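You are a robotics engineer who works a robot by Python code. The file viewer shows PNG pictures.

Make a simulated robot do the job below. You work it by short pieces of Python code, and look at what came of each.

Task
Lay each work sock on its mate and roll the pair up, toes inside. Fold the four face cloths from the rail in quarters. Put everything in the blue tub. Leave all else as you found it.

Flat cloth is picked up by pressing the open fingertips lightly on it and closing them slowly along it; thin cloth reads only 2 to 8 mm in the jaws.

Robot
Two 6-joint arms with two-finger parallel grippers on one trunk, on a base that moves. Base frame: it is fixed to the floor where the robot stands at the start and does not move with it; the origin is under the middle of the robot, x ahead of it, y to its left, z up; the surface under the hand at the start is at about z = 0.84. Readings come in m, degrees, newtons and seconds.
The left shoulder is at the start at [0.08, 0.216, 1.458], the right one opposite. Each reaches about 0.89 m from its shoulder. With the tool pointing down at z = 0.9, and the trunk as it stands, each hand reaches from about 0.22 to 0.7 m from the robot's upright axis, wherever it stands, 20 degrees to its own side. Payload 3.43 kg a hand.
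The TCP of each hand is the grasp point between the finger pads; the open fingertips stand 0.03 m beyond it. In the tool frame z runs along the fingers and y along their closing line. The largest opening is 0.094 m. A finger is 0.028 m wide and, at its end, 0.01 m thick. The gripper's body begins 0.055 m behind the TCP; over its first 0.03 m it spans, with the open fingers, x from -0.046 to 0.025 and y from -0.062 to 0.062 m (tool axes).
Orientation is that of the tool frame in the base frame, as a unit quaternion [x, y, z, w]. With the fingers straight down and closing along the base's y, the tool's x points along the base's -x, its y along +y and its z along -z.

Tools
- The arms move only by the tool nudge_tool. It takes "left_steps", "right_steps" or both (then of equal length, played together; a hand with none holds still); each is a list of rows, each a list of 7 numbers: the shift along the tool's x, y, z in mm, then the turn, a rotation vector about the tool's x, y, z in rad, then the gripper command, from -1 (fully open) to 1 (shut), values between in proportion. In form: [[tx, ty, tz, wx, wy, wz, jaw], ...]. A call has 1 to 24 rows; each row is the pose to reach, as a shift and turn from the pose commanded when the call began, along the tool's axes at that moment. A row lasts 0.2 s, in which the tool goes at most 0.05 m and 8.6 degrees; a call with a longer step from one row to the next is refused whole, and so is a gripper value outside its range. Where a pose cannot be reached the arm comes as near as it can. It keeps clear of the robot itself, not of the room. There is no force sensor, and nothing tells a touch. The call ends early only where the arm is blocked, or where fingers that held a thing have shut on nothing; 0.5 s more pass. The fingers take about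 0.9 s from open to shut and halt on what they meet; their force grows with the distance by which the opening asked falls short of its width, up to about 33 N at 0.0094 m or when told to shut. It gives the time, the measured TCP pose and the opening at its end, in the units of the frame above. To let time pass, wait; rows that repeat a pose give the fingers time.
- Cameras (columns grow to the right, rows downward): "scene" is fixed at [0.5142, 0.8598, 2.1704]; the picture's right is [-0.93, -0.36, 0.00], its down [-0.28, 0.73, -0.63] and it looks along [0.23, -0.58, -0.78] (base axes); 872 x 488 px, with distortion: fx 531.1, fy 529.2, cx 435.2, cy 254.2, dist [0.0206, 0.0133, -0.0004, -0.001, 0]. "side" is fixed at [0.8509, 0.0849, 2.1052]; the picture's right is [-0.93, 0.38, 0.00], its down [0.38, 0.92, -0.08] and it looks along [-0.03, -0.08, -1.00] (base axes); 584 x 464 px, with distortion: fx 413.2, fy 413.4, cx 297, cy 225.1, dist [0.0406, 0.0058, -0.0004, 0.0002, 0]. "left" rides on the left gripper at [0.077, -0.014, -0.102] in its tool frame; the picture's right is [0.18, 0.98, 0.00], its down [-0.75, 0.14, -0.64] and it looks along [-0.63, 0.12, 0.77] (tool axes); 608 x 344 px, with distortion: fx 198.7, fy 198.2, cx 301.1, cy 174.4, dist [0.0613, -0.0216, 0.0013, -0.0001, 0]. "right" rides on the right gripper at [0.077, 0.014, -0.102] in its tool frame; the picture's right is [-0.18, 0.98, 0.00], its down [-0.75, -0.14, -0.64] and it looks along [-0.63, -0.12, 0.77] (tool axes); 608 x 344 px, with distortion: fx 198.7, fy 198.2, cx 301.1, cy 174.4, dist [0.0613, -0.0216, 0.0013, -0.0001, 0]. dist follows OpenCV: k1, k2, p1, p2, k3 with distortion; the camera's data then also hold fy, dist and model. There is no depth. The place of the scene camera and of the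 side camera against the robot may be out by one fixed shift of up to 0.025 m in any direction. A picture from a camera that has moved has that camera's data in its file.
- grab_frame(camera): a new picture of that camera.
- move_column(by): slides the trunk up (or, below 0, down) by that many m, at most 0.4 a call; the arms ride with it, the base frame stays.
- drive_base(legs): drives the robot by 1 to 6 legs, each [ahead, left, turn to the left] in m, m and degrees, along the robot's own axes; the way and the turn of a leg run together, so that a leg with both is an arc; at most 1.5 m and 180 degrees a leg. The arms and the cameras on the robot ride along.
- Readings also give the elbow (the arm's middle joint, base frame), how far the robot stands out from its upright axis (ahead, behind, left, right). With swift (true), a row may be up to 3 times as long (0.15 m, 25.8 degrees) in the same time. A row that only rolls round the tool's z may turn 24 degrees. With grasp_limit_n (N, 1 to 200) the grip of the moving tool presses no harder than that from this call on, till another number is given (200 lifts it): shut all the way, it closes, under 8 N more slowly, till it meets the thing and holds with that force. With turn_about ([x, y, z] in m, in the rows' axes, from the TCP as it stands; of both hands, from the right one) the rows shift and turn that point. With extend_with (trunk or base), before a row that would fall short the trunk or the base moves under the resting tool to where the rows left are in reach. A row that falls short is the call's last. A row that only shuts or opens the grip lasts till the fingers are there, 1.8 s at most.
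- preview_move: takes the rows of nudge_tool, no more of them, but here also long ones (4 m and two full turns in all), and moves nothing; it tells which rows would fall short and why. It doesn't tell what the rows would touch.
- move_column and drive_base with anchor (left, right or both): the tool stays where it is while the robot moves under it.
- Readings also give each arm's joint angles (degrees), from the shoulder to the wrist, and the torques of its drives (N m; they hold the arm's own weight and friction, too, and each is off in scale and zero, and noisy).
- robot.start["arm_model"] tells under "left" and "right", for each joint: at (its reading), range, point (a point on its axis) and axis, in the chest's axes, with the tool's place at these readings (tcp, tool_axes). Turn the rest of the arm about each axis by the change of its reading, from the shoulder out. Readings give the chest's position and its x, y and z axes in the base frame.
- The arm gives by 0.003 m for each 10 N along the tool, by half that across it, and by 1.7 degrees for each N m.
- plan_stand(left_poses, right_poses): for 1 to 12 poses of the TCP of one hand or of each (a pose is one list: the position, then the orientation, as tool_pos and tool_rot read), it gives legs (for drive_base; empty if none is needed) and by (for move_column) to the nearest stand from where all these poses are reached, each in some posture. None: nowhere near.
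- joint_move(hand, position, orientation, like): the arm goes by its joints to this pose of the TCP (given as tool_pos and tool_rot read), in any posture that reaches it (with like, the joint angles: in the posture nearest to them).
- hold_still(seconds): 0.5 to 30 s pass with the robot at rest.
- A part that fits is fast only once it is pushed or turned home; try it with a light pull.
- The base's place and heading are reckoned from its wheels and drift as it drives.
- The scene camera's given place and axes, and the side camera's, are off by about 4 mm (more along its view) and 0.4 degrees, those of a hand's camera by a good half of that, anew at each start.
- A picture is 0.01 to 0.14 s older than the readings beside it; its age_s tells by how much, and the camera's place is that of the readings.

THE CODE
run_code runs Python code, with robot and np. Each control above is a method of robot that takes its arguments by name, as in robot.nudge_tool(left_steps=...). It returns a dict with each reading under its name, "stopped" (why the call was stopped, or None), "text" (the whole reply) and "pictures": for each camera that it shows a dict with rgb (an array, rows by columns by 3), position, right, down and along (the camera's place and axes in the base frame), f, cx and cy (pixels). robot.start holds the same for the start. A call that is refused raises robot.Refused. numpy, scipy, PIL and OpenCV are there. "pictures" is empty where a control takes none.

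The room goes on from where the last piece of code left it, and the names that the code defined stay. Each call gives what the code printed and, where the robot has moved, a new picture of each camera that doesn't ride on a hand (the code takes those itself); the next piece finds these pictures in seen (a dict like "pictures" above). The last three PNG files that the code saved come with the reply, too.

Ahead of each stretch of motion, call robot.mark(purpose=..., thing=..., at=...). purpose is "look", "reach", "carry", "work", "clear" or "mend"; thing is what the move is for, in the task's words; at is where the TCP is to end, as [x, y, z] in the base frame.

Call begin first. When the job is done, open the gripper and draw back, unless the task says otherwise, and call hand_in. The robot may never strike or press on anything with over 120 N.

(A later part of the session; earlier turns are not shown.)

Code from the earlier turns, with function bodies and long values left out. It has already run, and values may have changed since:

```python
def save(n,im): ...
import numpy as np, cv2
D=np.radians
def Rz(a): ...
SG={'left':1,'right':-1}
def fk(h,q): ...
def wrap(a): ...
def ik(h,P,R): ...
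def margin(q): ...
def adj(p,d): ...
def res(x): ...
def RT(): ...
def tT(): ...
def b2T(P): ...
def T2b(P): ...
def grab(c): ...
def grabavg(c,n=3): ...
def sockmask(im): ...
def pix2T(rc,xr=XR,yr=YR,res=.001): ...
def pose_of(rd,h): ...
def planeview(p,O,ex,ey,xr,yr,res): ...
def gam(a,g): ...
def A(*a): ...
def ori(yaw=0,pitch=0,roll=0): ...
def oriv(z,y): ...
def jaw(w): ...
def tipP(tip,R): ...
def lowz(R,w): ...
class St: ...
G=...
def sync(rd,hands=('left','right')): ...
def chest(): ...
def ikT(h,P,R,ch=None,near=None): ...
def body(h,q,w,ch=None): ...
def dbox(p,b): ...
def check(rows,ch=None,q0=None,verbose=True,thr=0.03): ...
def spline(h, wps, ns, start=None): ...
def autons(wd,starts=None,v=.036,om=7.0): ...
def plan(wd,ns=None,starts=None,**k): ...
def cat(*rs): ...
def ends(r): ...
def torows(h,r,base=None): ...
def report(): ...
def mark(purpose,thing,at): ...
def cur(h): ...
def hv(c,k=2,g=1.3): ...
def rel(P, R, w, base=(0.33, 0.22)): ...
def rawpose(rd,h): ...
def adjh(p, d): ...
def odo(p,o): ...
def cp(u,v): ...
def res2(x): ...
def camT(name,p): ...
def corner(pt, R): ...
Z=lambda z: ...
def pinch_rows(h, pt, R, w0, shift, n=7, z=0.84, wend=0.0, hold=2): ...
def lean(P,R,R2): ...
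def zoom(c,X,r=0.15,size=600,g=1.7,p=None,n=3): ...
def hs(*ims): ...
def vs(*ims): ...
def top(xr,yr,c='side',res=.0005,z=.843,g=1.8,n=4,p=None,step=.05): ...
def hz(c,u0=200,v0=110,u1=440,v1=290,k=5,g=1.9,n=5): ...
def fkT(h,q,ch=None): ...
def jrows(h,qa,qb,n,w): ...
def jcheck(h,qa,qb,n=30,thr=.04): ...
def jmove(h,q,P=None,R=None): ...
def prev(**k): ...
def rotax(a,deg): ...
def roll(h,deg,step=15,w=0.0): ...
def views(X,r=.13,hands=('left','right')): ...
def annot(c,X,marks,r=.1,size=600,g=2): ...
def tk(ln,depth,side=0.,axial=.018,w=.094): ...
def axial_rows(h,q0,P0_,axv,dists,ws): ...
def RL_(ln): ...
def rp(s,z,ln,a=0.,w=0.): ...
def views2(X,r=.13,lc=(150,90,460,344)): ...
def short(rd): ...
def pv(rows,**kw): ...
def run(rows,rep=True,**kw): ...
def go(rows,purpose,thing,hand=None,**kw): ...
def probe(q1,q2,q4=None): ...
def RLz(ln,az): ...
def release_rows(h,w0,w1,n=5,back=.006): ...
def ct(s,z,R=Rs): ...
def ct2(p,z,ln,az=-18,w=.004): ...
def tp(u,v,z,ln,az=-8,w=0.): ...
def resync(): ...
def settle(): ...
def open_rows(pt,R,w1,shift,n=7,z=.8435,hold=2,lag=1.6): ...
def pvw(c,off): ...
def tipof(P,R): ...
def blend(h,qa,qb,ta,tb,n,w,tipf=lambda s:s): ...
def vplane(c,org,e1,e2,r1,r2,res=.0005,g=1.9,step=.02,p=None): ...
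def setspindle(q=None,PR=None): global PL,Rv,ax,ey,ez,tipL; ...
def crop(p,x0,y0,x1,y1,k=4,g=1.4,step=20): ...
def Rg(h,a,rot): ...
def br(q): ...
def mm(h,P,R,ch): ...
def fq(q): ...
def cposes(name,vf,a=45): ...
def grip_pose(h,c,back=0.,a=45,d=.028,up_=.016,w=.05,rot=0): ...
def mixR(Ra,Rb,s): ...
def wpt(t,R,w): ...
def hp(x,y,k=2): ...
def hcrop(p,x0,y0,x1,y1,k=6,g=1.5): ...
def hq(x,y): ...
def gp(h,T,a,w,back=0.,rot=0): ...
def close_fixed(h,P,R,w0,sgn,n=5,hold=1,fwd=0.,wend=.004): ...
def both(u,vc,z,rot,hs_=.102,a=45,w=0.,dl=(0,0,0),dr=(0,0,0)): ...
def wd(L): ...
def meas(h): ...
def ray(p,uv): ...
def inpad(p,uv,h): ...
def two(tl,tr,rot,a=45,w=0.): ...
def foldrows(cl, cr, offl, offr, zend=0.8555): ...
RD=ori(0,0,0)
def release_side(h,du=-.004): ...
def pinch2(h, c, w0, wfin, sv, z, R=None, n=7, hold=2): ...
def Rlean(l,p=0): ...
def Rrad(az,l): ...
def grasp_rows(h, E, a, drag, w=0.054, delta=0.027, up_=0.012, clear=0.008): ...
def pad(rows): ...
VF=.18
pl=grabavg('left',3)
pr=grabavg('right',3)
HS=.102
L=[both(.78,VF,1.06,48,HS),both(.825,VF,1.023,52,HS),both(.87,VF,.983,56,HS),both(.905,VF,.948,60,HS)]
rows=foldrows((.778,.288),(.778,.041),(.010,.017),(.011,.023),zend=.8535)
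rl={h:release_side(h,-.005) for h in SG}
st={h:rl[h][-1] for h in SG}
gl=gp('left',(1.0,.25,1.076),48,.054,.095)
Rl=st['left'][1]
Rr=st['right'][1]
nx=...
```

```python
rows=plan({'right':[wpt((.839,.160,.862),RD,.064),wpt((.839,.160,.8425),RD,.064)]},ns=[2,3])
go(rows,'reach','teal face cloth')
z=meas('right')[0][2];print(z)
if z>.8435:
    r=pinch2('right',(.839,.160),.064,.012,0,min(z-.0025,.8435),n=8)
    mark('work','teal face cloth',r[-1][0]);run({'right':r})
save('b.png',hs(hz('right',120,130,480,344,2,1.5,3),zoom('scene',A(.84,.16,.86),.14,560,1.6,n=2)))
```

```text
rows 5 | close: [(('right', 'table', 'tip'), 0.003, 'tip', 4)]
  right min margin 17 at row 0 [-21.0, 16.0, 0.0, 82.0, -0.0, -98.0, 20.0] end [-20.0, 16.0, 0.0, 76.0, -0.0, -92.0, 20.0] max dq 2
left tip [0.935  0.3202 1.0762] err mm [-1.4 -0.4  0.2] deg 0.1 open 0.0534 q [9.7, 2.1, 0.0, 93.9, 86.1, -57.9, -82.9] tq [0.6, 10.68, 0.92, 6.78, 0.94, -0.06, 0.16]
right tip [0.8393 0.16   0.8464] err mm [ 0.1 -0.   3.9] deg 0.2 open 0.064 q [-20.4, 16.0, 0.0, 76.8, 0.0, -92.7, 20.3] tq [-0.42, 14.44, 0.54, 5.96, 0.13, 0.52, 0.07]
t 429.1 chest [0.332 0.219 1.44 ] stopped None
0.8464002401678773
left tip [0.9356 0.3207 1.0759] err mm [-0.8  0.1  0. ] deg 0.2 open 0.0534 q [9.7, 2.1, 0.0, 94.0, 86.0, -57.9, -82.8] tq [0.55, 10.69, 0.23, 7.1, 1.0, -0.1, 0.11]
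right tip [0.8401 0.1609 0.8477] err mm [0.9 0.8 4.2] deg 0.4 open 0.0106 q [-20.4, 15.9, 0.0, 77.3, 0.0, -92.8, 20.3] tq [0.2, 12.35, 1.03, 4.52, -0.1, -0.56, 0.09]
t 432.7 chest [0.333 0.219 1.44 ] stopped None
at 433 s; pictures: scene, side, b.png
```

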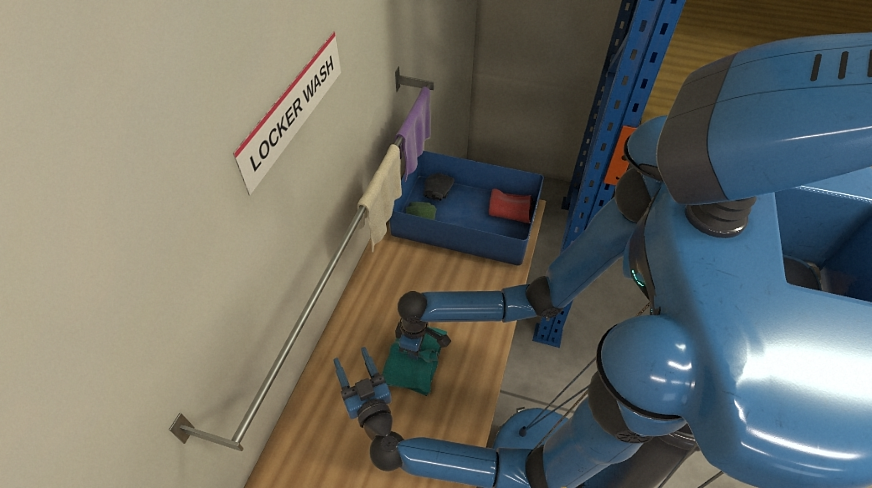

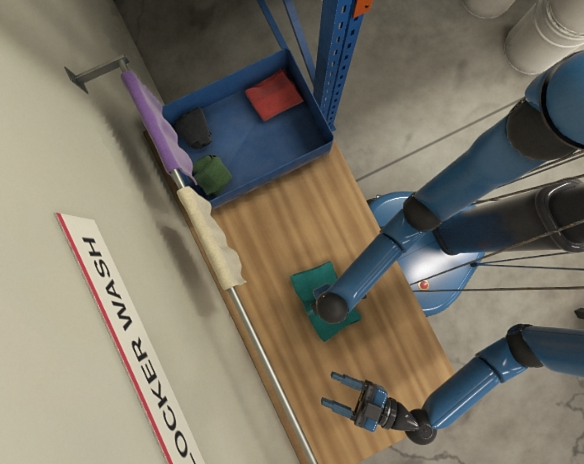

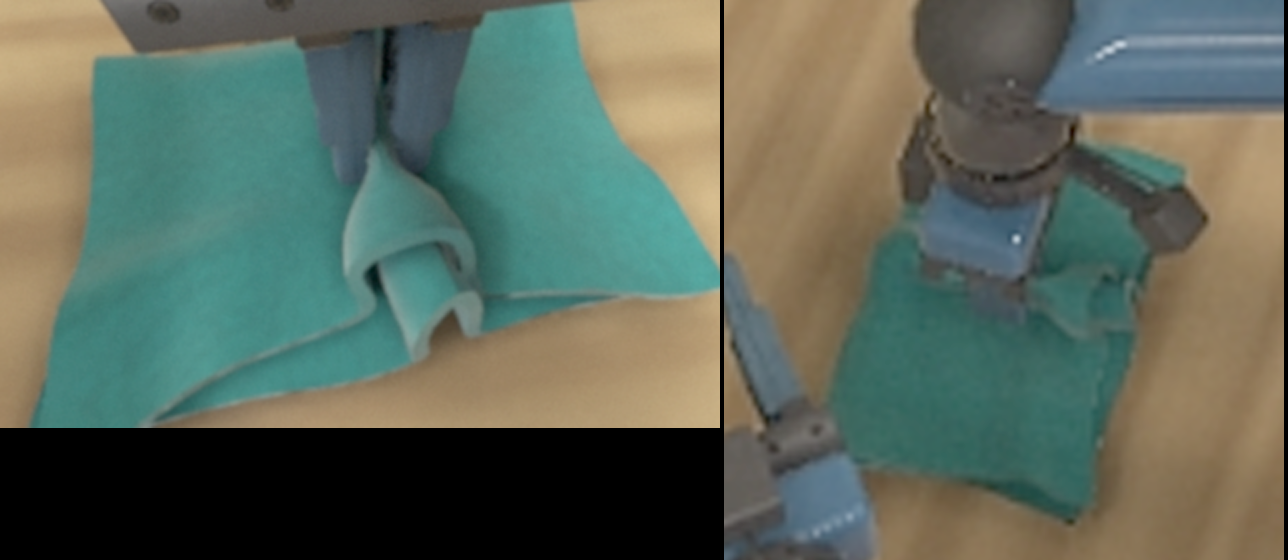

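```python
rows=plan({'right':[wpt((.84,.160,.88),RD,0),wpt((.845,.157,.925),RD,0),wpt((.855,.14,.975),Rrad(0,3),0)]},ns=[3,3,3])
go(rows,'work','teal face cloth')
save('b.png',hs(hz('right',170,130,440,344,3,1.5,3),zoom('scene',A(.85,.14,.92),.13,640,1.6,n=2)))
save('a.png',hv('left',2))
```

```text
rows 9 | close: [(('right', 'table', 'tip'), 0.015, 'tip', 0)]
  right min margin 3 at row 8 [-18.0, 18.0, 0.0, 97.0, -1.0, -112.0, 17.0] end [-18.0, 18.0, 0.0, 97.0, -1.0, -112.0, 17.0] max dq 3
left tip [0.936  0.3202 1.0757] err mm [-0.4 -0.3 -0.2] deg 0.2 open 0.0534 q [9.7, 2.1, 0.0, 94.0, 86.0, -57.9, -82.8] tq [0.61, 10.48, 0.44, 7.07, 0.86, -0.01, 0.17]
right tip [0.8548 0.1402 0.9759] err mm [-0.3  0.2  0.9] deg 0.1 open 0.0096 q [-17.9, 18.1, 0.0, 97.4, -1.0, -112.5, 17.4] tq [-0.52, 18.0, 0.91, 7.58, -0.04, 0.04, 0.15]
t 435.0 chest [0.334 0.219 1.44 ] stopped None
at 437 s; pictures: scene, side, b.png, a.png
```

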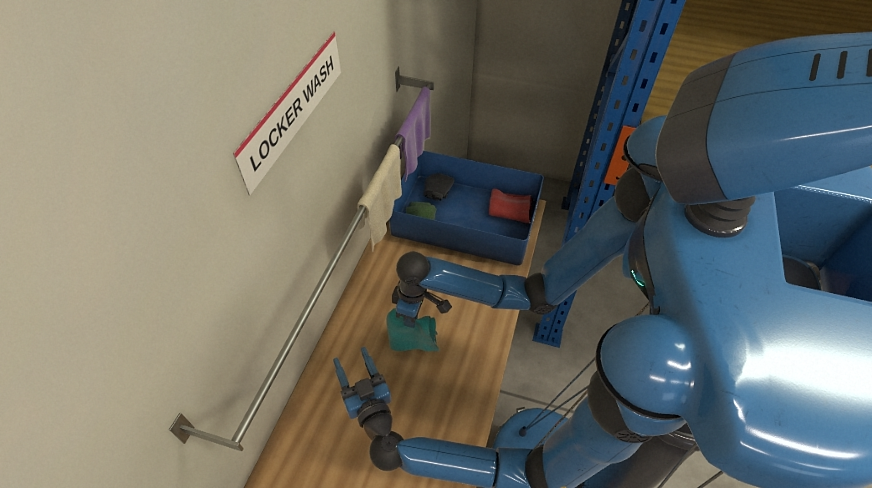

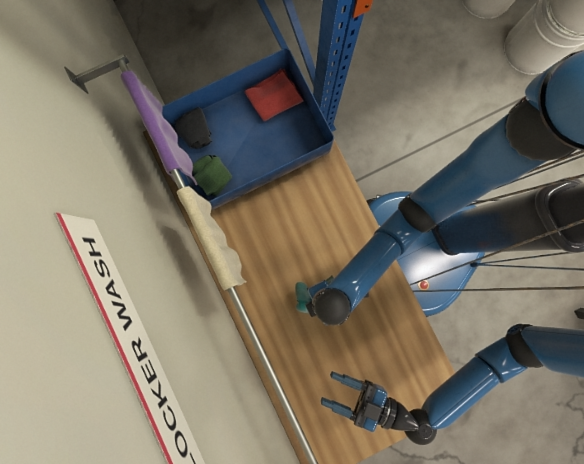

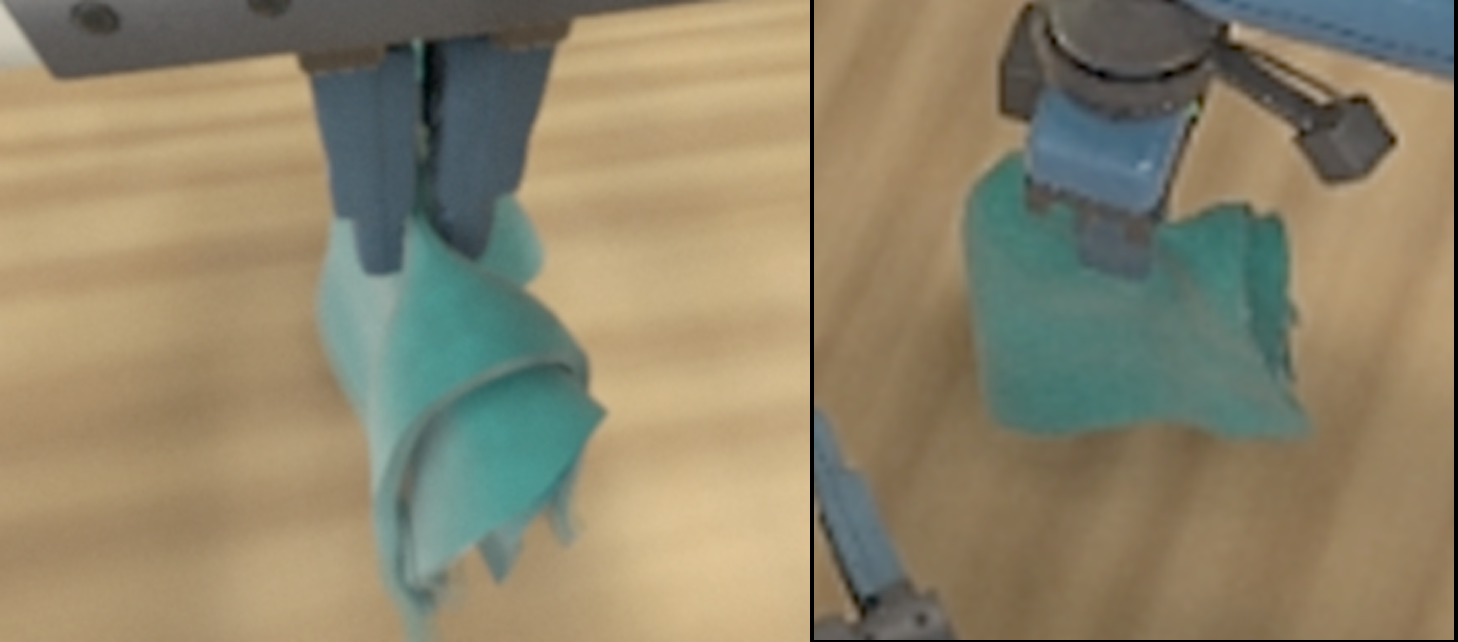

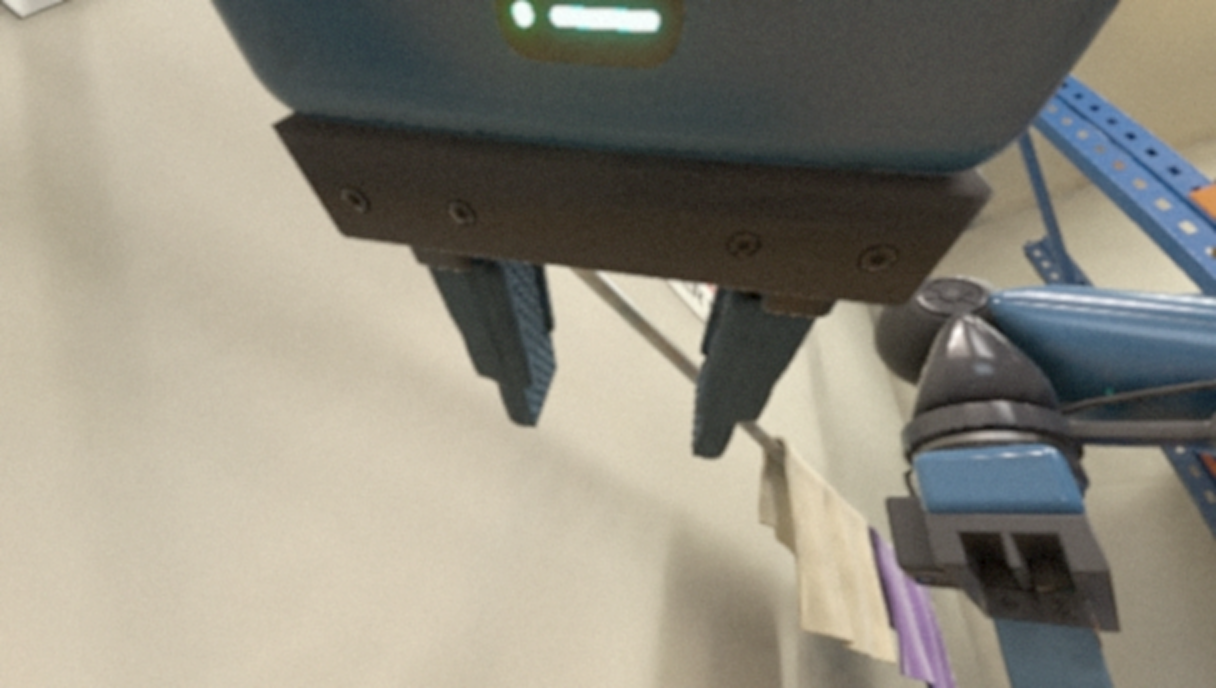

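```python
def Rq_(yaw,ln,az=0): return rotax(A(np.sin(D(az)),-np.cos(D(az)),0),ln)@Rz(yaw)@RD
print(Rq_(90,30).round(2))
rows=plan({'right':[wpt((.865,.04,1.045),Rq_(25,20),0),wpt((.868,-.14,1.085),Rq_(65,31),0),wpt((.866,-.295,1.07),Rq_(88,33),0),wpt((.86,-.318,.99),Rq_(90,33),0),wpt((.845,-.318,.945),Rq_(90,33),0)]},ns=[5,6,5,4,3])
go(rows,'carry','teal face cloth')
save('b.png',hs(hz('right',150,130,440,344,3,1.8,3),zoom('scene',A(.85,-.318,.90),.13,640,1.9,n=2)))
```

```text
[[-0.   -0.87  0.5 ]
 [-1.    0.    0.  ]
 [-0.   -0.5  -0.87]]
rows 23 | close: []
  right min margin 2 at row 1 [-15.0, 15.0, 0.0, 107.0, -4.0, -113.0, 3.0] end [46.0, 14.0, 0.0, 90.0, 24.0, -81.0, -135.0] max dq 10
left tip [0.9359 0.3201 1.0757] err mm [-0.5 -0.4 -0.2] deg 0.2 open 0.0534 q [9.7, 2.1, 0.0, 94.0, 86.0, -57.9, -82.8] tq [0.66, 10.64, 0.21, 7.41, 0.92, -0.1, 0.09]
right tip [ 0.8445 -0.3185  0.9451] err mm [-0.5 -0.4  0.1] deg 0.2 open 0.0089 q [46.4, 14.3, 0.0, 90.3, 23.6, -81.3, -135.4] tq [-1.04, 17.08, 0.58, 8.19, 0.57, 0.65, -0.11]
t 441.7 chest [0.333 0.219 1.44 ] stopped None
at 442 s; pictures: scene, side, b.png
```

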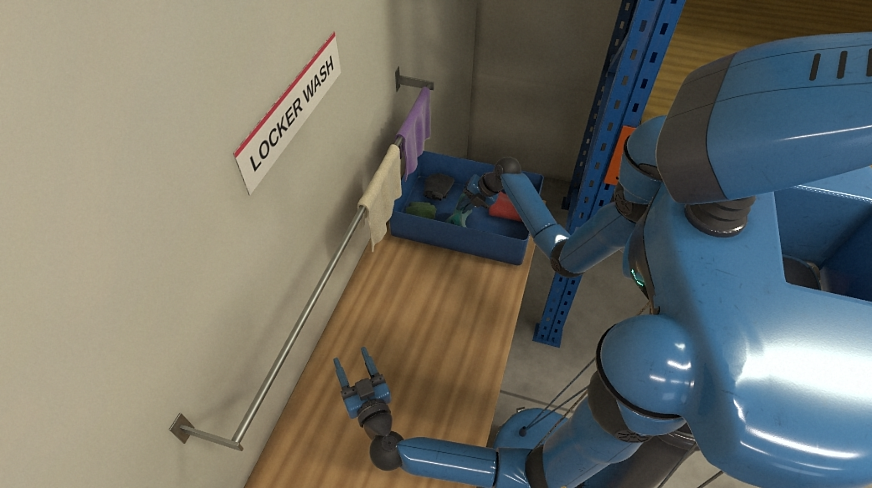

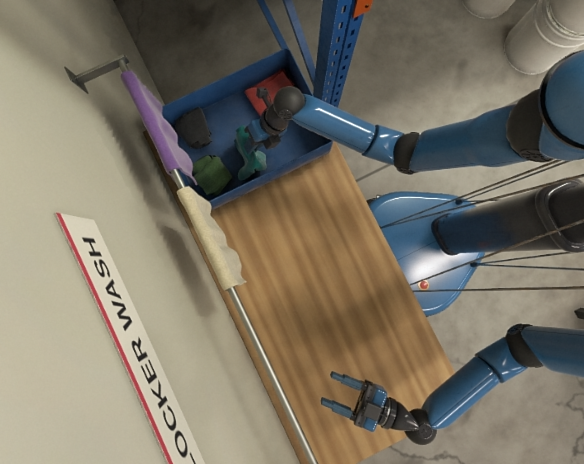

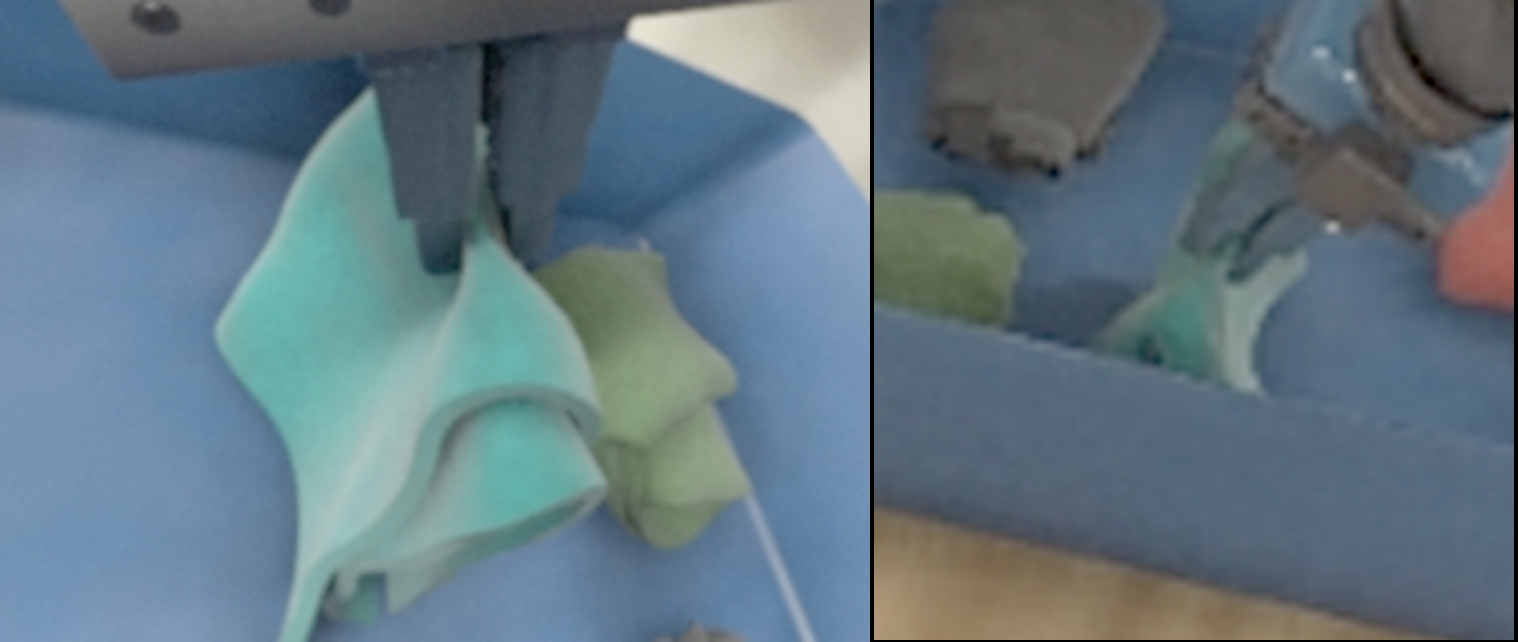

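```python
rows=plan({'right':[wpt((.805,-.318,.932),Rq_(90,30),0),wpt((.762,-.318,.915),Rq_(90,22),0)]},ns=[3,4])
go(rows,'carry','teal face cloth')
save('b.png',hs(hz('right',150,130,480,344,2,1.8,3),zoom('scene',A(.79,-.318,.88),.12,430,1.9,n=2),zoom('side',A(.79,-.318,.88),.12,430,1.9,n=2)))
```

```text
rows 7 | close: []
  right min margin 25 at row 6 [51.0, 10.0, 0.0, 95.0, 17.0, -90.0, -139.0] end [51.0, 10.0, 0.0, 95.0, 17.0, -90.0, -139.0] max dq 2
left tip [0.9358 0.3202 1.0757] err mm [-0.6 -0.3 -0.2] deg 0.2 open 0.0534 q [9.7, 2.1, 0.0, 94.0, 86.0, -57.9, -82.8] tq [0.68, 10.2, 0.45, 6.73, 0.88, 0.01, 0.08]
right tip [ 0.7616 -0.3179  0.9153] err mm [-0.5  0.1  0.3] deg 0.2 open 0.0089 q [50.8, 9.6, 0.0, 95.0, 17.1, -90.3, -138.8] tq [-0.74, 15.29, 0.66, 7.82, 0.34, 0.36, 0.03]
t 444.1 chest [0.333 0.219 1.44 ] stopped None
at 444 s; pictures: scene, side, b.png
```

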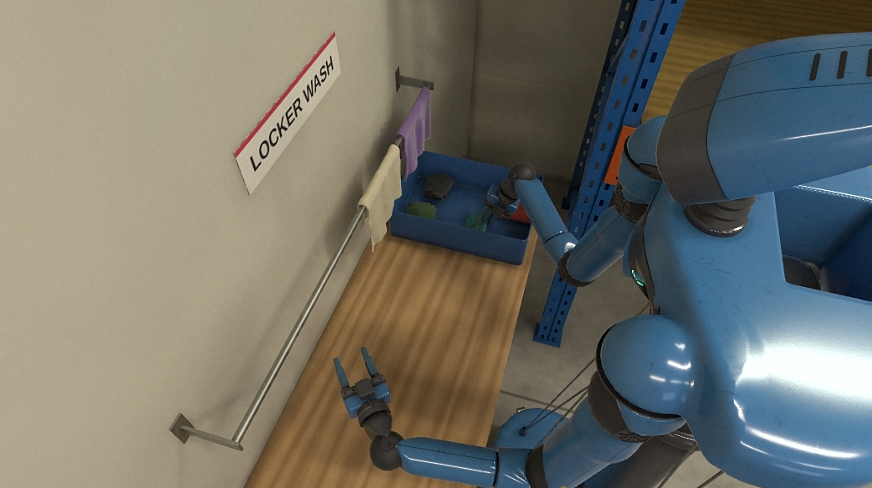

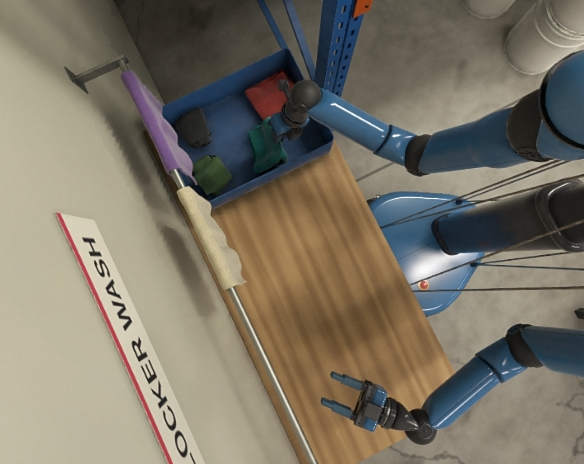

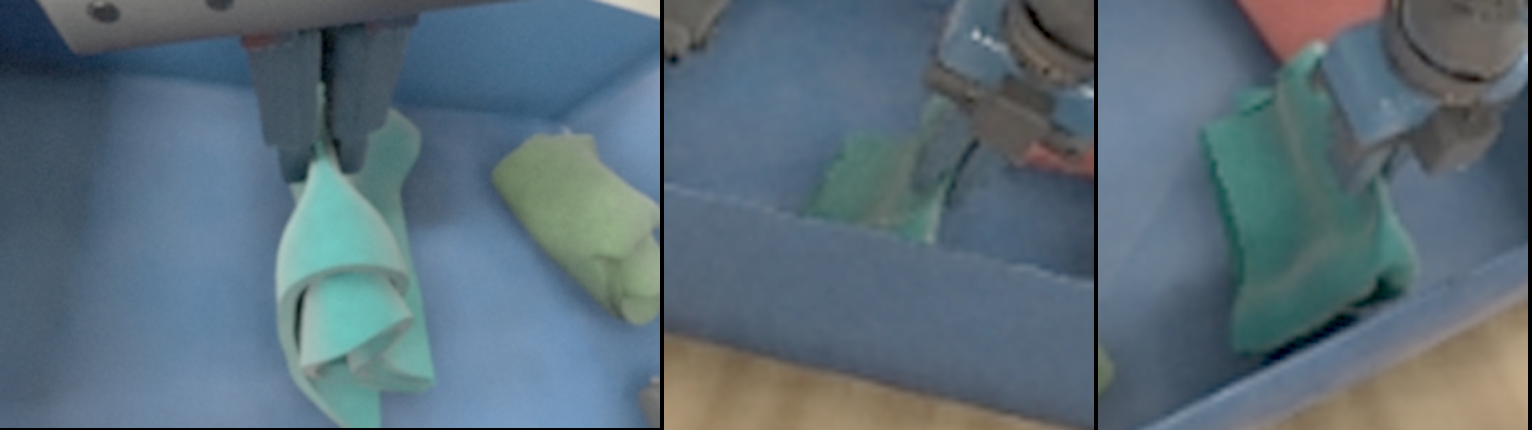

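```python
rows=plan({'right':[wpt((.725,-.319,.888),Rq_(90,13),0),wpt((.699,-.319,.866),Rq_(90,5),0)]},ns=[3,4])
go(rows,'carry','teal face cloth')
save('b.png',hs(hz('right',150,130,480,344,2,1.8,3),zoom('scene',A(.73,-.318,.88),.12,430,1.9,n=2),zoom('side',A(.73,-.318,.88),.12,430,1.9,n=2)))
```

```text
rows 7 | close: [(('right', 'tubN', 'arm'), 0.007, 'body', 6)]
  right min margin 20 at row 6 [50.0, 10.0, 0.0, 89.0, 4.0, -95.0, -140.0] end [50.0, 10.0, 0.0, 89.0, 4.0, -95.0, -140.0] max dq 2
left tip [0.9359 0.3203 1.0757] err mm [-0.4 -0.2 -0.2] deg 0.2 open 0.0534 q [9.7, 2.1, 0.0, 94.0, 86.0, -57.9, -82.8] tq [0.5, 10.37, 0.67, 7.03, 0.98, 0.05, 0.13]
right tip [ 0.6995 -0.3192  0.866 ] err mm [ 0.3 -0.2  0. ] deg 0.4 open 0.0087 q [50.4, 9.6, 0.0, 89.0, 4.2, -95.1, -139.9] tq [-0.67, 14.78, 0.86, 6.91, -0.06, -0.25, 0.14]
t 446.2 chest [0.333 0.219 1.44 ] stopped None
at 446 s; pictures: scene, side, b.png
```

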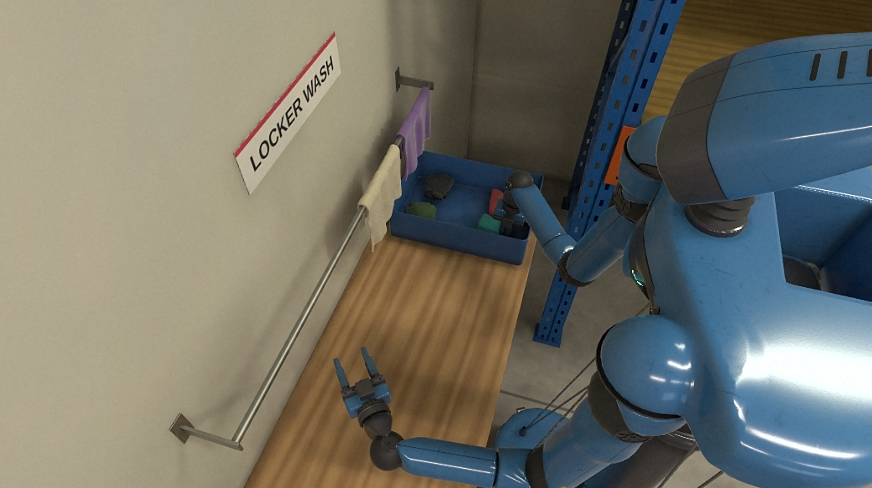

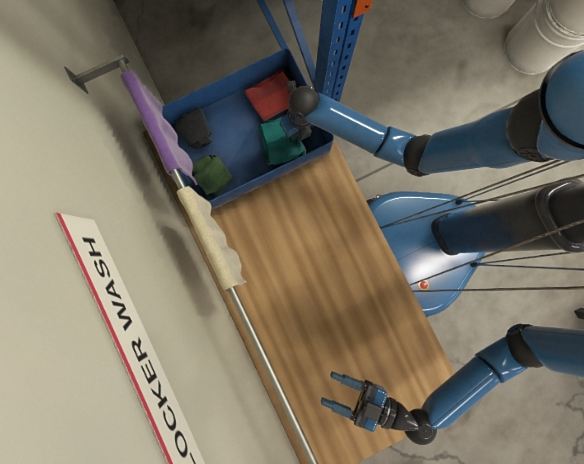

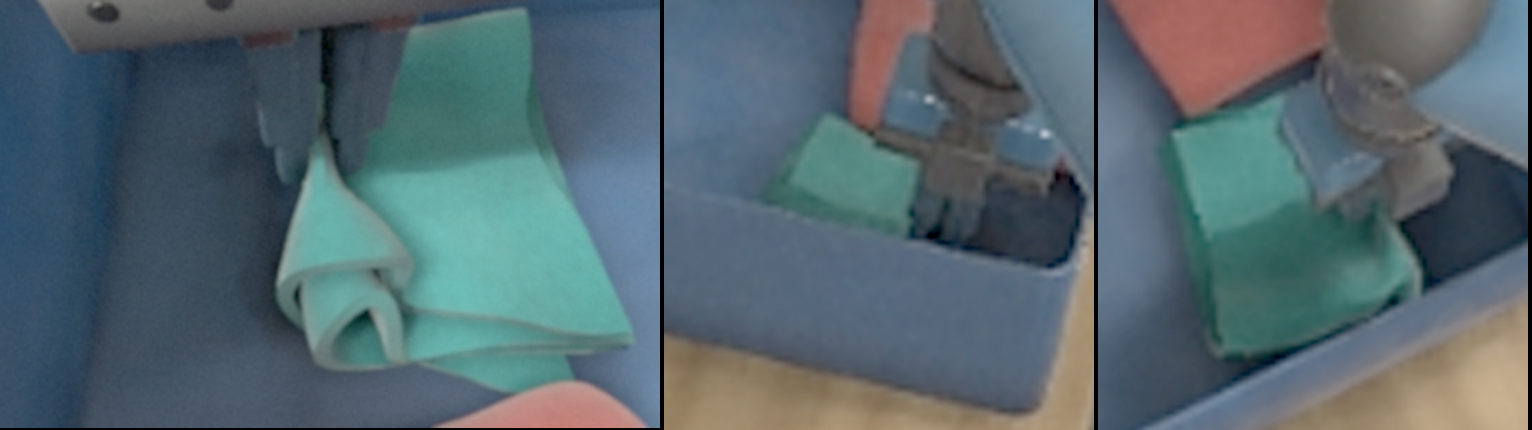

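```python
R=Rq_(90,4)
r=[wpt((.698,-.319,z),R,w) for z,w in [(.866,.025),(.867,.045),(.868,.065),(.870,.07),(.878,.07),(.895,.07)]]
r+=plan({'right':[wpt((.72,-.315,.965),Rq_(90,12),.065)]},ns=[3],starts={'right':r[-1]})['right']
go({'right':r},'clear','teal face cloth')
save('b.png',hs(hz('right',150,130,480,344,2,1.8,3),zoom('scene',A(.73,-.318,.88),.12,430,1.9,n=2),zoom('side',A(.73,-.318,.88),.12,430,1.9,n=2)))
save('a.png',top((.60,.86),(-.48,-.22),'right',g=1.9,z=.853,res=.0004))
```

```text
rows 9 | close: [(('right', 'tubN', 'arm'), 0.008, 'body', 0)]
  right min margin 8 at row 8 [51.0, 11.0, 0.0, 104.0, 10.0, -107.0, -137.0] end [51.0, 11.0, 0.0, 104.0, 10.0, -107.0, -137.0] max dq 4
left tip [0.9359 0.3201 1.0757] err mm [-0.5 -0.4 -0.2] deg 0.2 open 0.0534 q [9.7, 2.1, 0.0, 94.0, 86.0, -57.9, -82.8] tq [0.91, 10.46, 0.49, 7.04, 0.88, -0.09, 0.12]
right tip [ 0.7199 -0.3148  0.9647] err mm [-0.1  0.2 -0.3] deg 0.2 open 0.065 q [50.8, 11.2, 0.0, 104.3, 9.9, -107.5, -137.4] tq [-0.76, 14.31, 0.63, 7.87, 0.21, 0.3, 0.11]
t 448.5 chest [0.334 0.219 1.44 ] stopped None
at 448 s; pictures: scene, side, b.png, a.png
```

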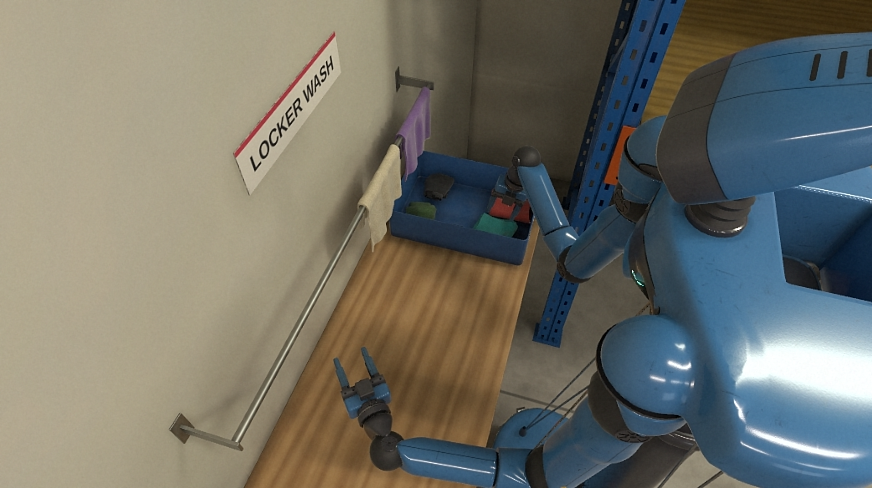

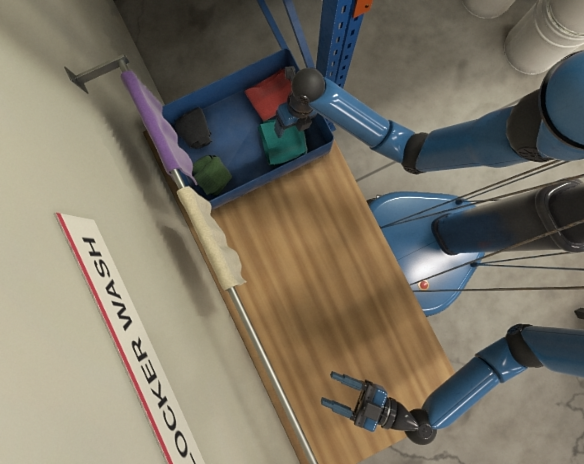

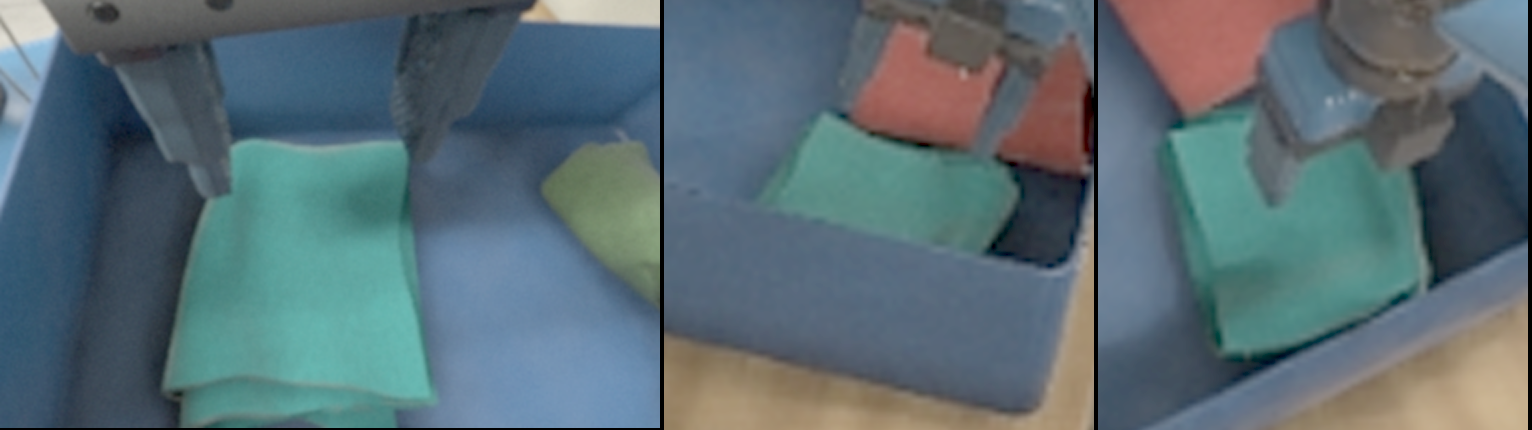

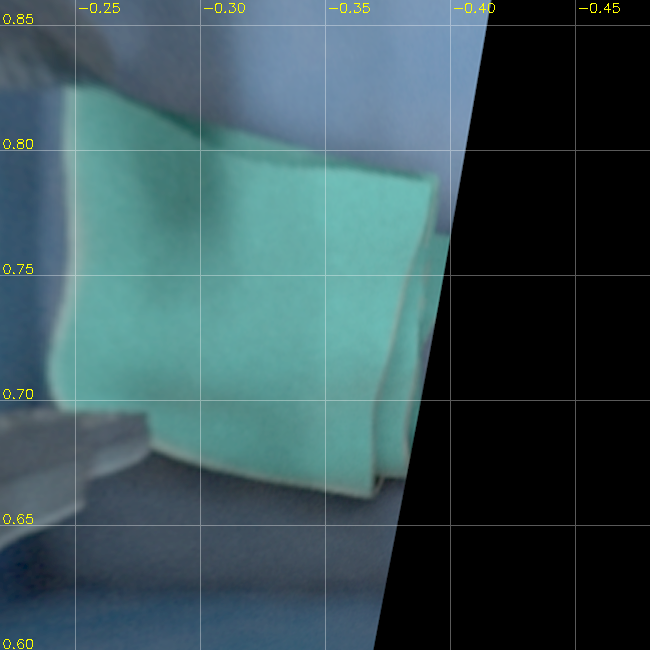

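```python
Rr=cur('right')[1];gr=gp('right',(1.003,-.195+.26,1.082),45,.046,.095)
rows=plan({'right':[wpt((.78,-.25,1.035),mixR(Rr,gr[1],.25),.06),wpt((.87,-.11,1.075),mixR(Rr,gr[1],.7),.05),gr]},ns=[4,5,4])
ok=go(rows,'reach','cream face cloth')
if ok:
    mark('reach','cream face cloth',gr[0]+A(0,-.26,0))
    rd=robot.drive_base(legs=[[0,-.26,0]]);sync(rd);G.log.append(rd['text']);report();settle()
    print([l for l in rd['text'].split('\n') if 'stand' in l or 'base' in l])
    pl=grabavg('left',3);ps=grabavg('scene',3);pr=grabavg('right',3);pd=grabavg('side',3)
    save('a.png',hs(hcrop(pl,260,190,420,330,4),hcrop(pr,200,180,360,320,4)))
    save('b.png',hs(crop(ps,350,160,430,280,6),crop(pd,185,175,275,315,5)))
    save('c.png',top((.60,1.06),(-.56,-.2),'side',g=1.9,z=.855,res=.0005,p=pd))
```

```text
rows 13 | close: []
  right min margin -4 at row 3 [49.0, 18.0, 0.0, 103.0, 32.0, -119.0, -113.0] end [25.0, 6.0, 0.0, 90.0, 88.0, -71.0, -83.0] max dq 8
PREVIEW right hand would fall short: row 2, 3, 4, 5, 6, 7 (row 2: joint 5 at its end (1 is at the shoulder); short by 0.006 m and 1.0 degrees; another posture of the arm reaches the last pose; with extend_with the robot looks for a place from which the rows are in reach)
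at 448 s; pictures: scene, side
```

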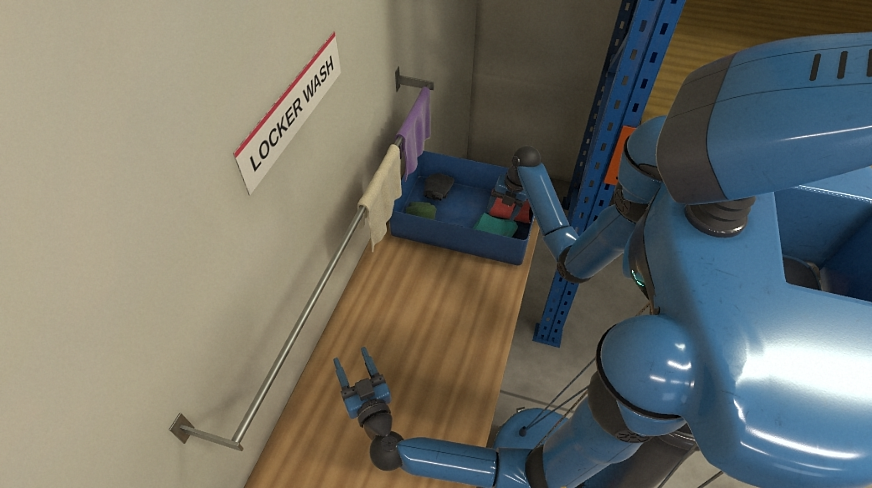

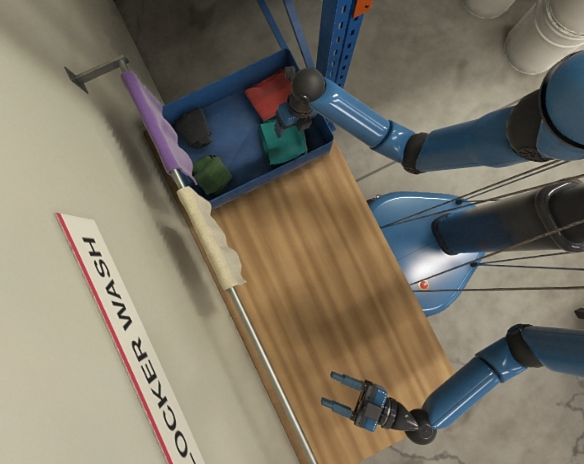

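```python
R1=Rq_(80,32,-10);R2=mixR(R1,gr[1],.6)
rows=plan({'right':[wpt((.81,-.275,1.025),R1,.06),wpt((.885,-.13,1.072),R2,.05),gr]},ns=[4,5,4])
ok=go(rows,'reach','cream face cloth')
if ok:
    mark('reach','cream face cloth',gr[0]+A(0,-.26,0))
    rd=robot.drive_base(legs=[[0,-.26,0]]);sync(rd);G.log.append(rd['text']);report();settle()
    print([l for l in rd['text'].split('\n') if 'stand' in l or 'base' in l])
    pl=grabavg('left',3);ps=grabavg('scene',3);pr=grabavg('right',3);pd=grabavg('side',3)
    save('a.png',hs(hcrop(pl,260,190,420,330,4),hcrop(pr,200,180,360,320,4)))
    save('b.png',hs(crop(ps,350,160,430,280,6),crop(pd,185,175,275,315,5)))
    save('c.png',top((.60,1.06),(-.56,-.2),'side',g=1.9,z=.855,res=.0005,p=pd))
```

```text
rows 13 | close: []
  right min margin 10 at row 0 [49.0, 11.0, 0.0, 106.0, 13.0, -105.0, -132.0] end [25.0, 6.0, 0.0, 90.0, 88.0, -71.0, -83.0] max dq 9
Traceback (most recent call last):
  File "code152", line 3, in <module>
    ok=go(rows,'reach','cream face cloth')
  File "code39", line 21, in go
    mark(purpose,thing,rows[hand or next(iter(rows))][-1][0]);return run(rows,**kw)
                                                                     ~~~^^^^^^^^^^^
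  File "code39", line 12, in run
    rd=robot.nudge_tool(**{h+'_steps':torows(h,r) for h,r in part.items()},**kw);G.rd=rd;G.log.append(rd['text'])
Refused: row 5 steps farther than a row can; nothing moved
at 448 s; pictures: scene, side
```

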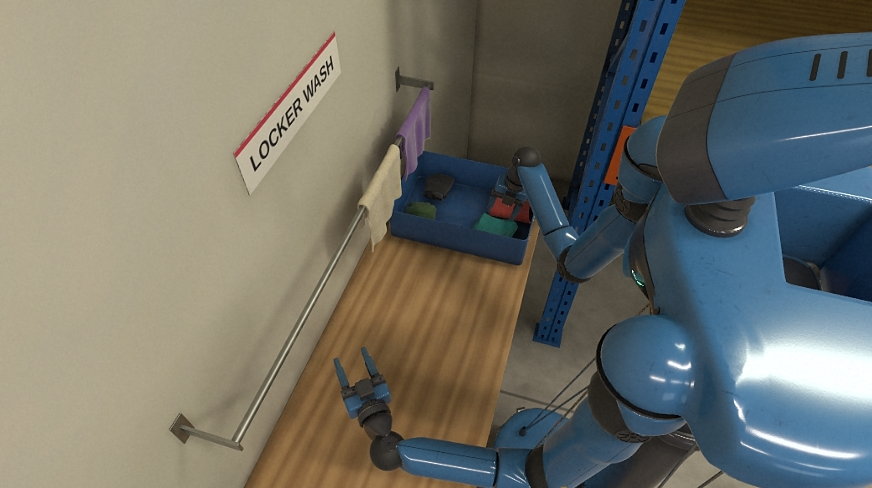

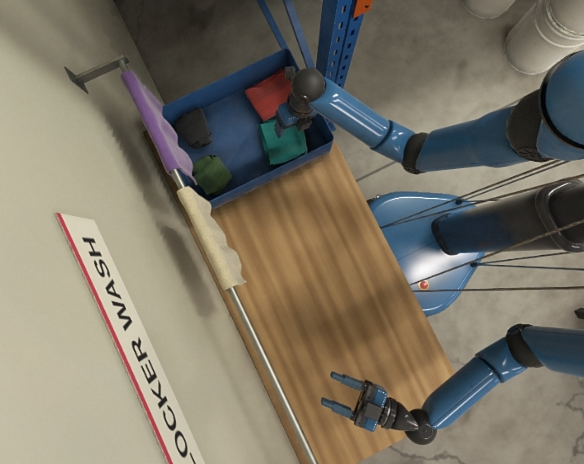

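```python
rows=plan({'right':[wpt((.81,-.275,1.025),R1,.06),wpt((.885,-.13,1.072),R2,.05),gr]},ns=[4,7,5])
ok=go(rows,'reach','cream face cloth')
if ok:
    mark('reach','cream face cloth',gr[0]+A(0,-.26,0))
    rd=robot.drive_base(legs=[[0,-.26,0]]);sync(rd);G.log.append(rd['text']);report();settle()
    print([l for l in rd['text'].split('\n') if 'stand' in l or 'base' in l])
    pl=grabavg('left',3);ps=grabavg('scene',3);pr=grabavg('right',3);pd=grabavg('side',3)
    save('a.png',hs(hcrop(pl,260,190,420,330,4),hcrop(pr,200,180,360,320,4)))
    save('b.png',hs(crop(ps,350,160,430,280,6),crop(pd,185,175,275,315,5)))
    save('c.png',top((.60,1.06),(-.56,-.2),'side',g=1.9,z=.855,res=.0005,p=pd))
```

```text
rows 16 | close: []
  right min margin 10 at row 0 [49.0, 11.0, 0.0, 107.0, 12.0, -105.0, -132.0] end [25.0, 6.0, 0.0, 90.0, 88.0, -71.0, -83.0] max dq 7
left tip [0.9359 0.3202 1.0757] err mm [-0.5 -0.3 -0.2] deg 0.2 open 0.0534 q [9.7, 2.1, 0.0, 94.0, 86.0, -57.9, -82.8] tq [0.89, 10.61, 0.36, 6.92, 0.94, -0.1, 0.15]
right tip [ 0.9353 -0.0022  1.0826] err mm [-0.6  0.   0.6] deg 0.1 open 0.0469 q [25.5, 6.1, 0.0, 90.3, 87.9, -70.6, -83.2] tq [-0.26, 13.87, 0.9, 8.28, 1.45, -0.03, 0.1]
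t 452.2 chest [0.333 0.219 1.44 ] stopped None
left tip [0.9347 0.0599 1.0758] err mm [0. 0. 0.] deg 0.0 open 0.0534 q [9.7, 2.1, 0.0, 94.0, 86.0, -57.9, -82.8] tq [0.17, 10.78, 0.58, 7.04, 0.85, 0.0, 0.07]
right tip [ 0.9332 -0.2625  1.0826] err mm [0. 0. 0.] deg 0.0 open 0.0469 q [25.5, 6.1, 0.0, 90.4, 87.8, -70.7, -83.1] tq [0.36, 13.98, 0.37, 8.29, 1.6, -0.01, 0.08]
t 454.7 chest [ 0.332 -0.04   1.44 ] stopped None
settled by [-0.0006  0.0001  0.    ]
['stands out: [0.63, 0.39, 0.37, 0.44]']
at 455 s; pictures: scene, side, a.png, b.png, c.png
```

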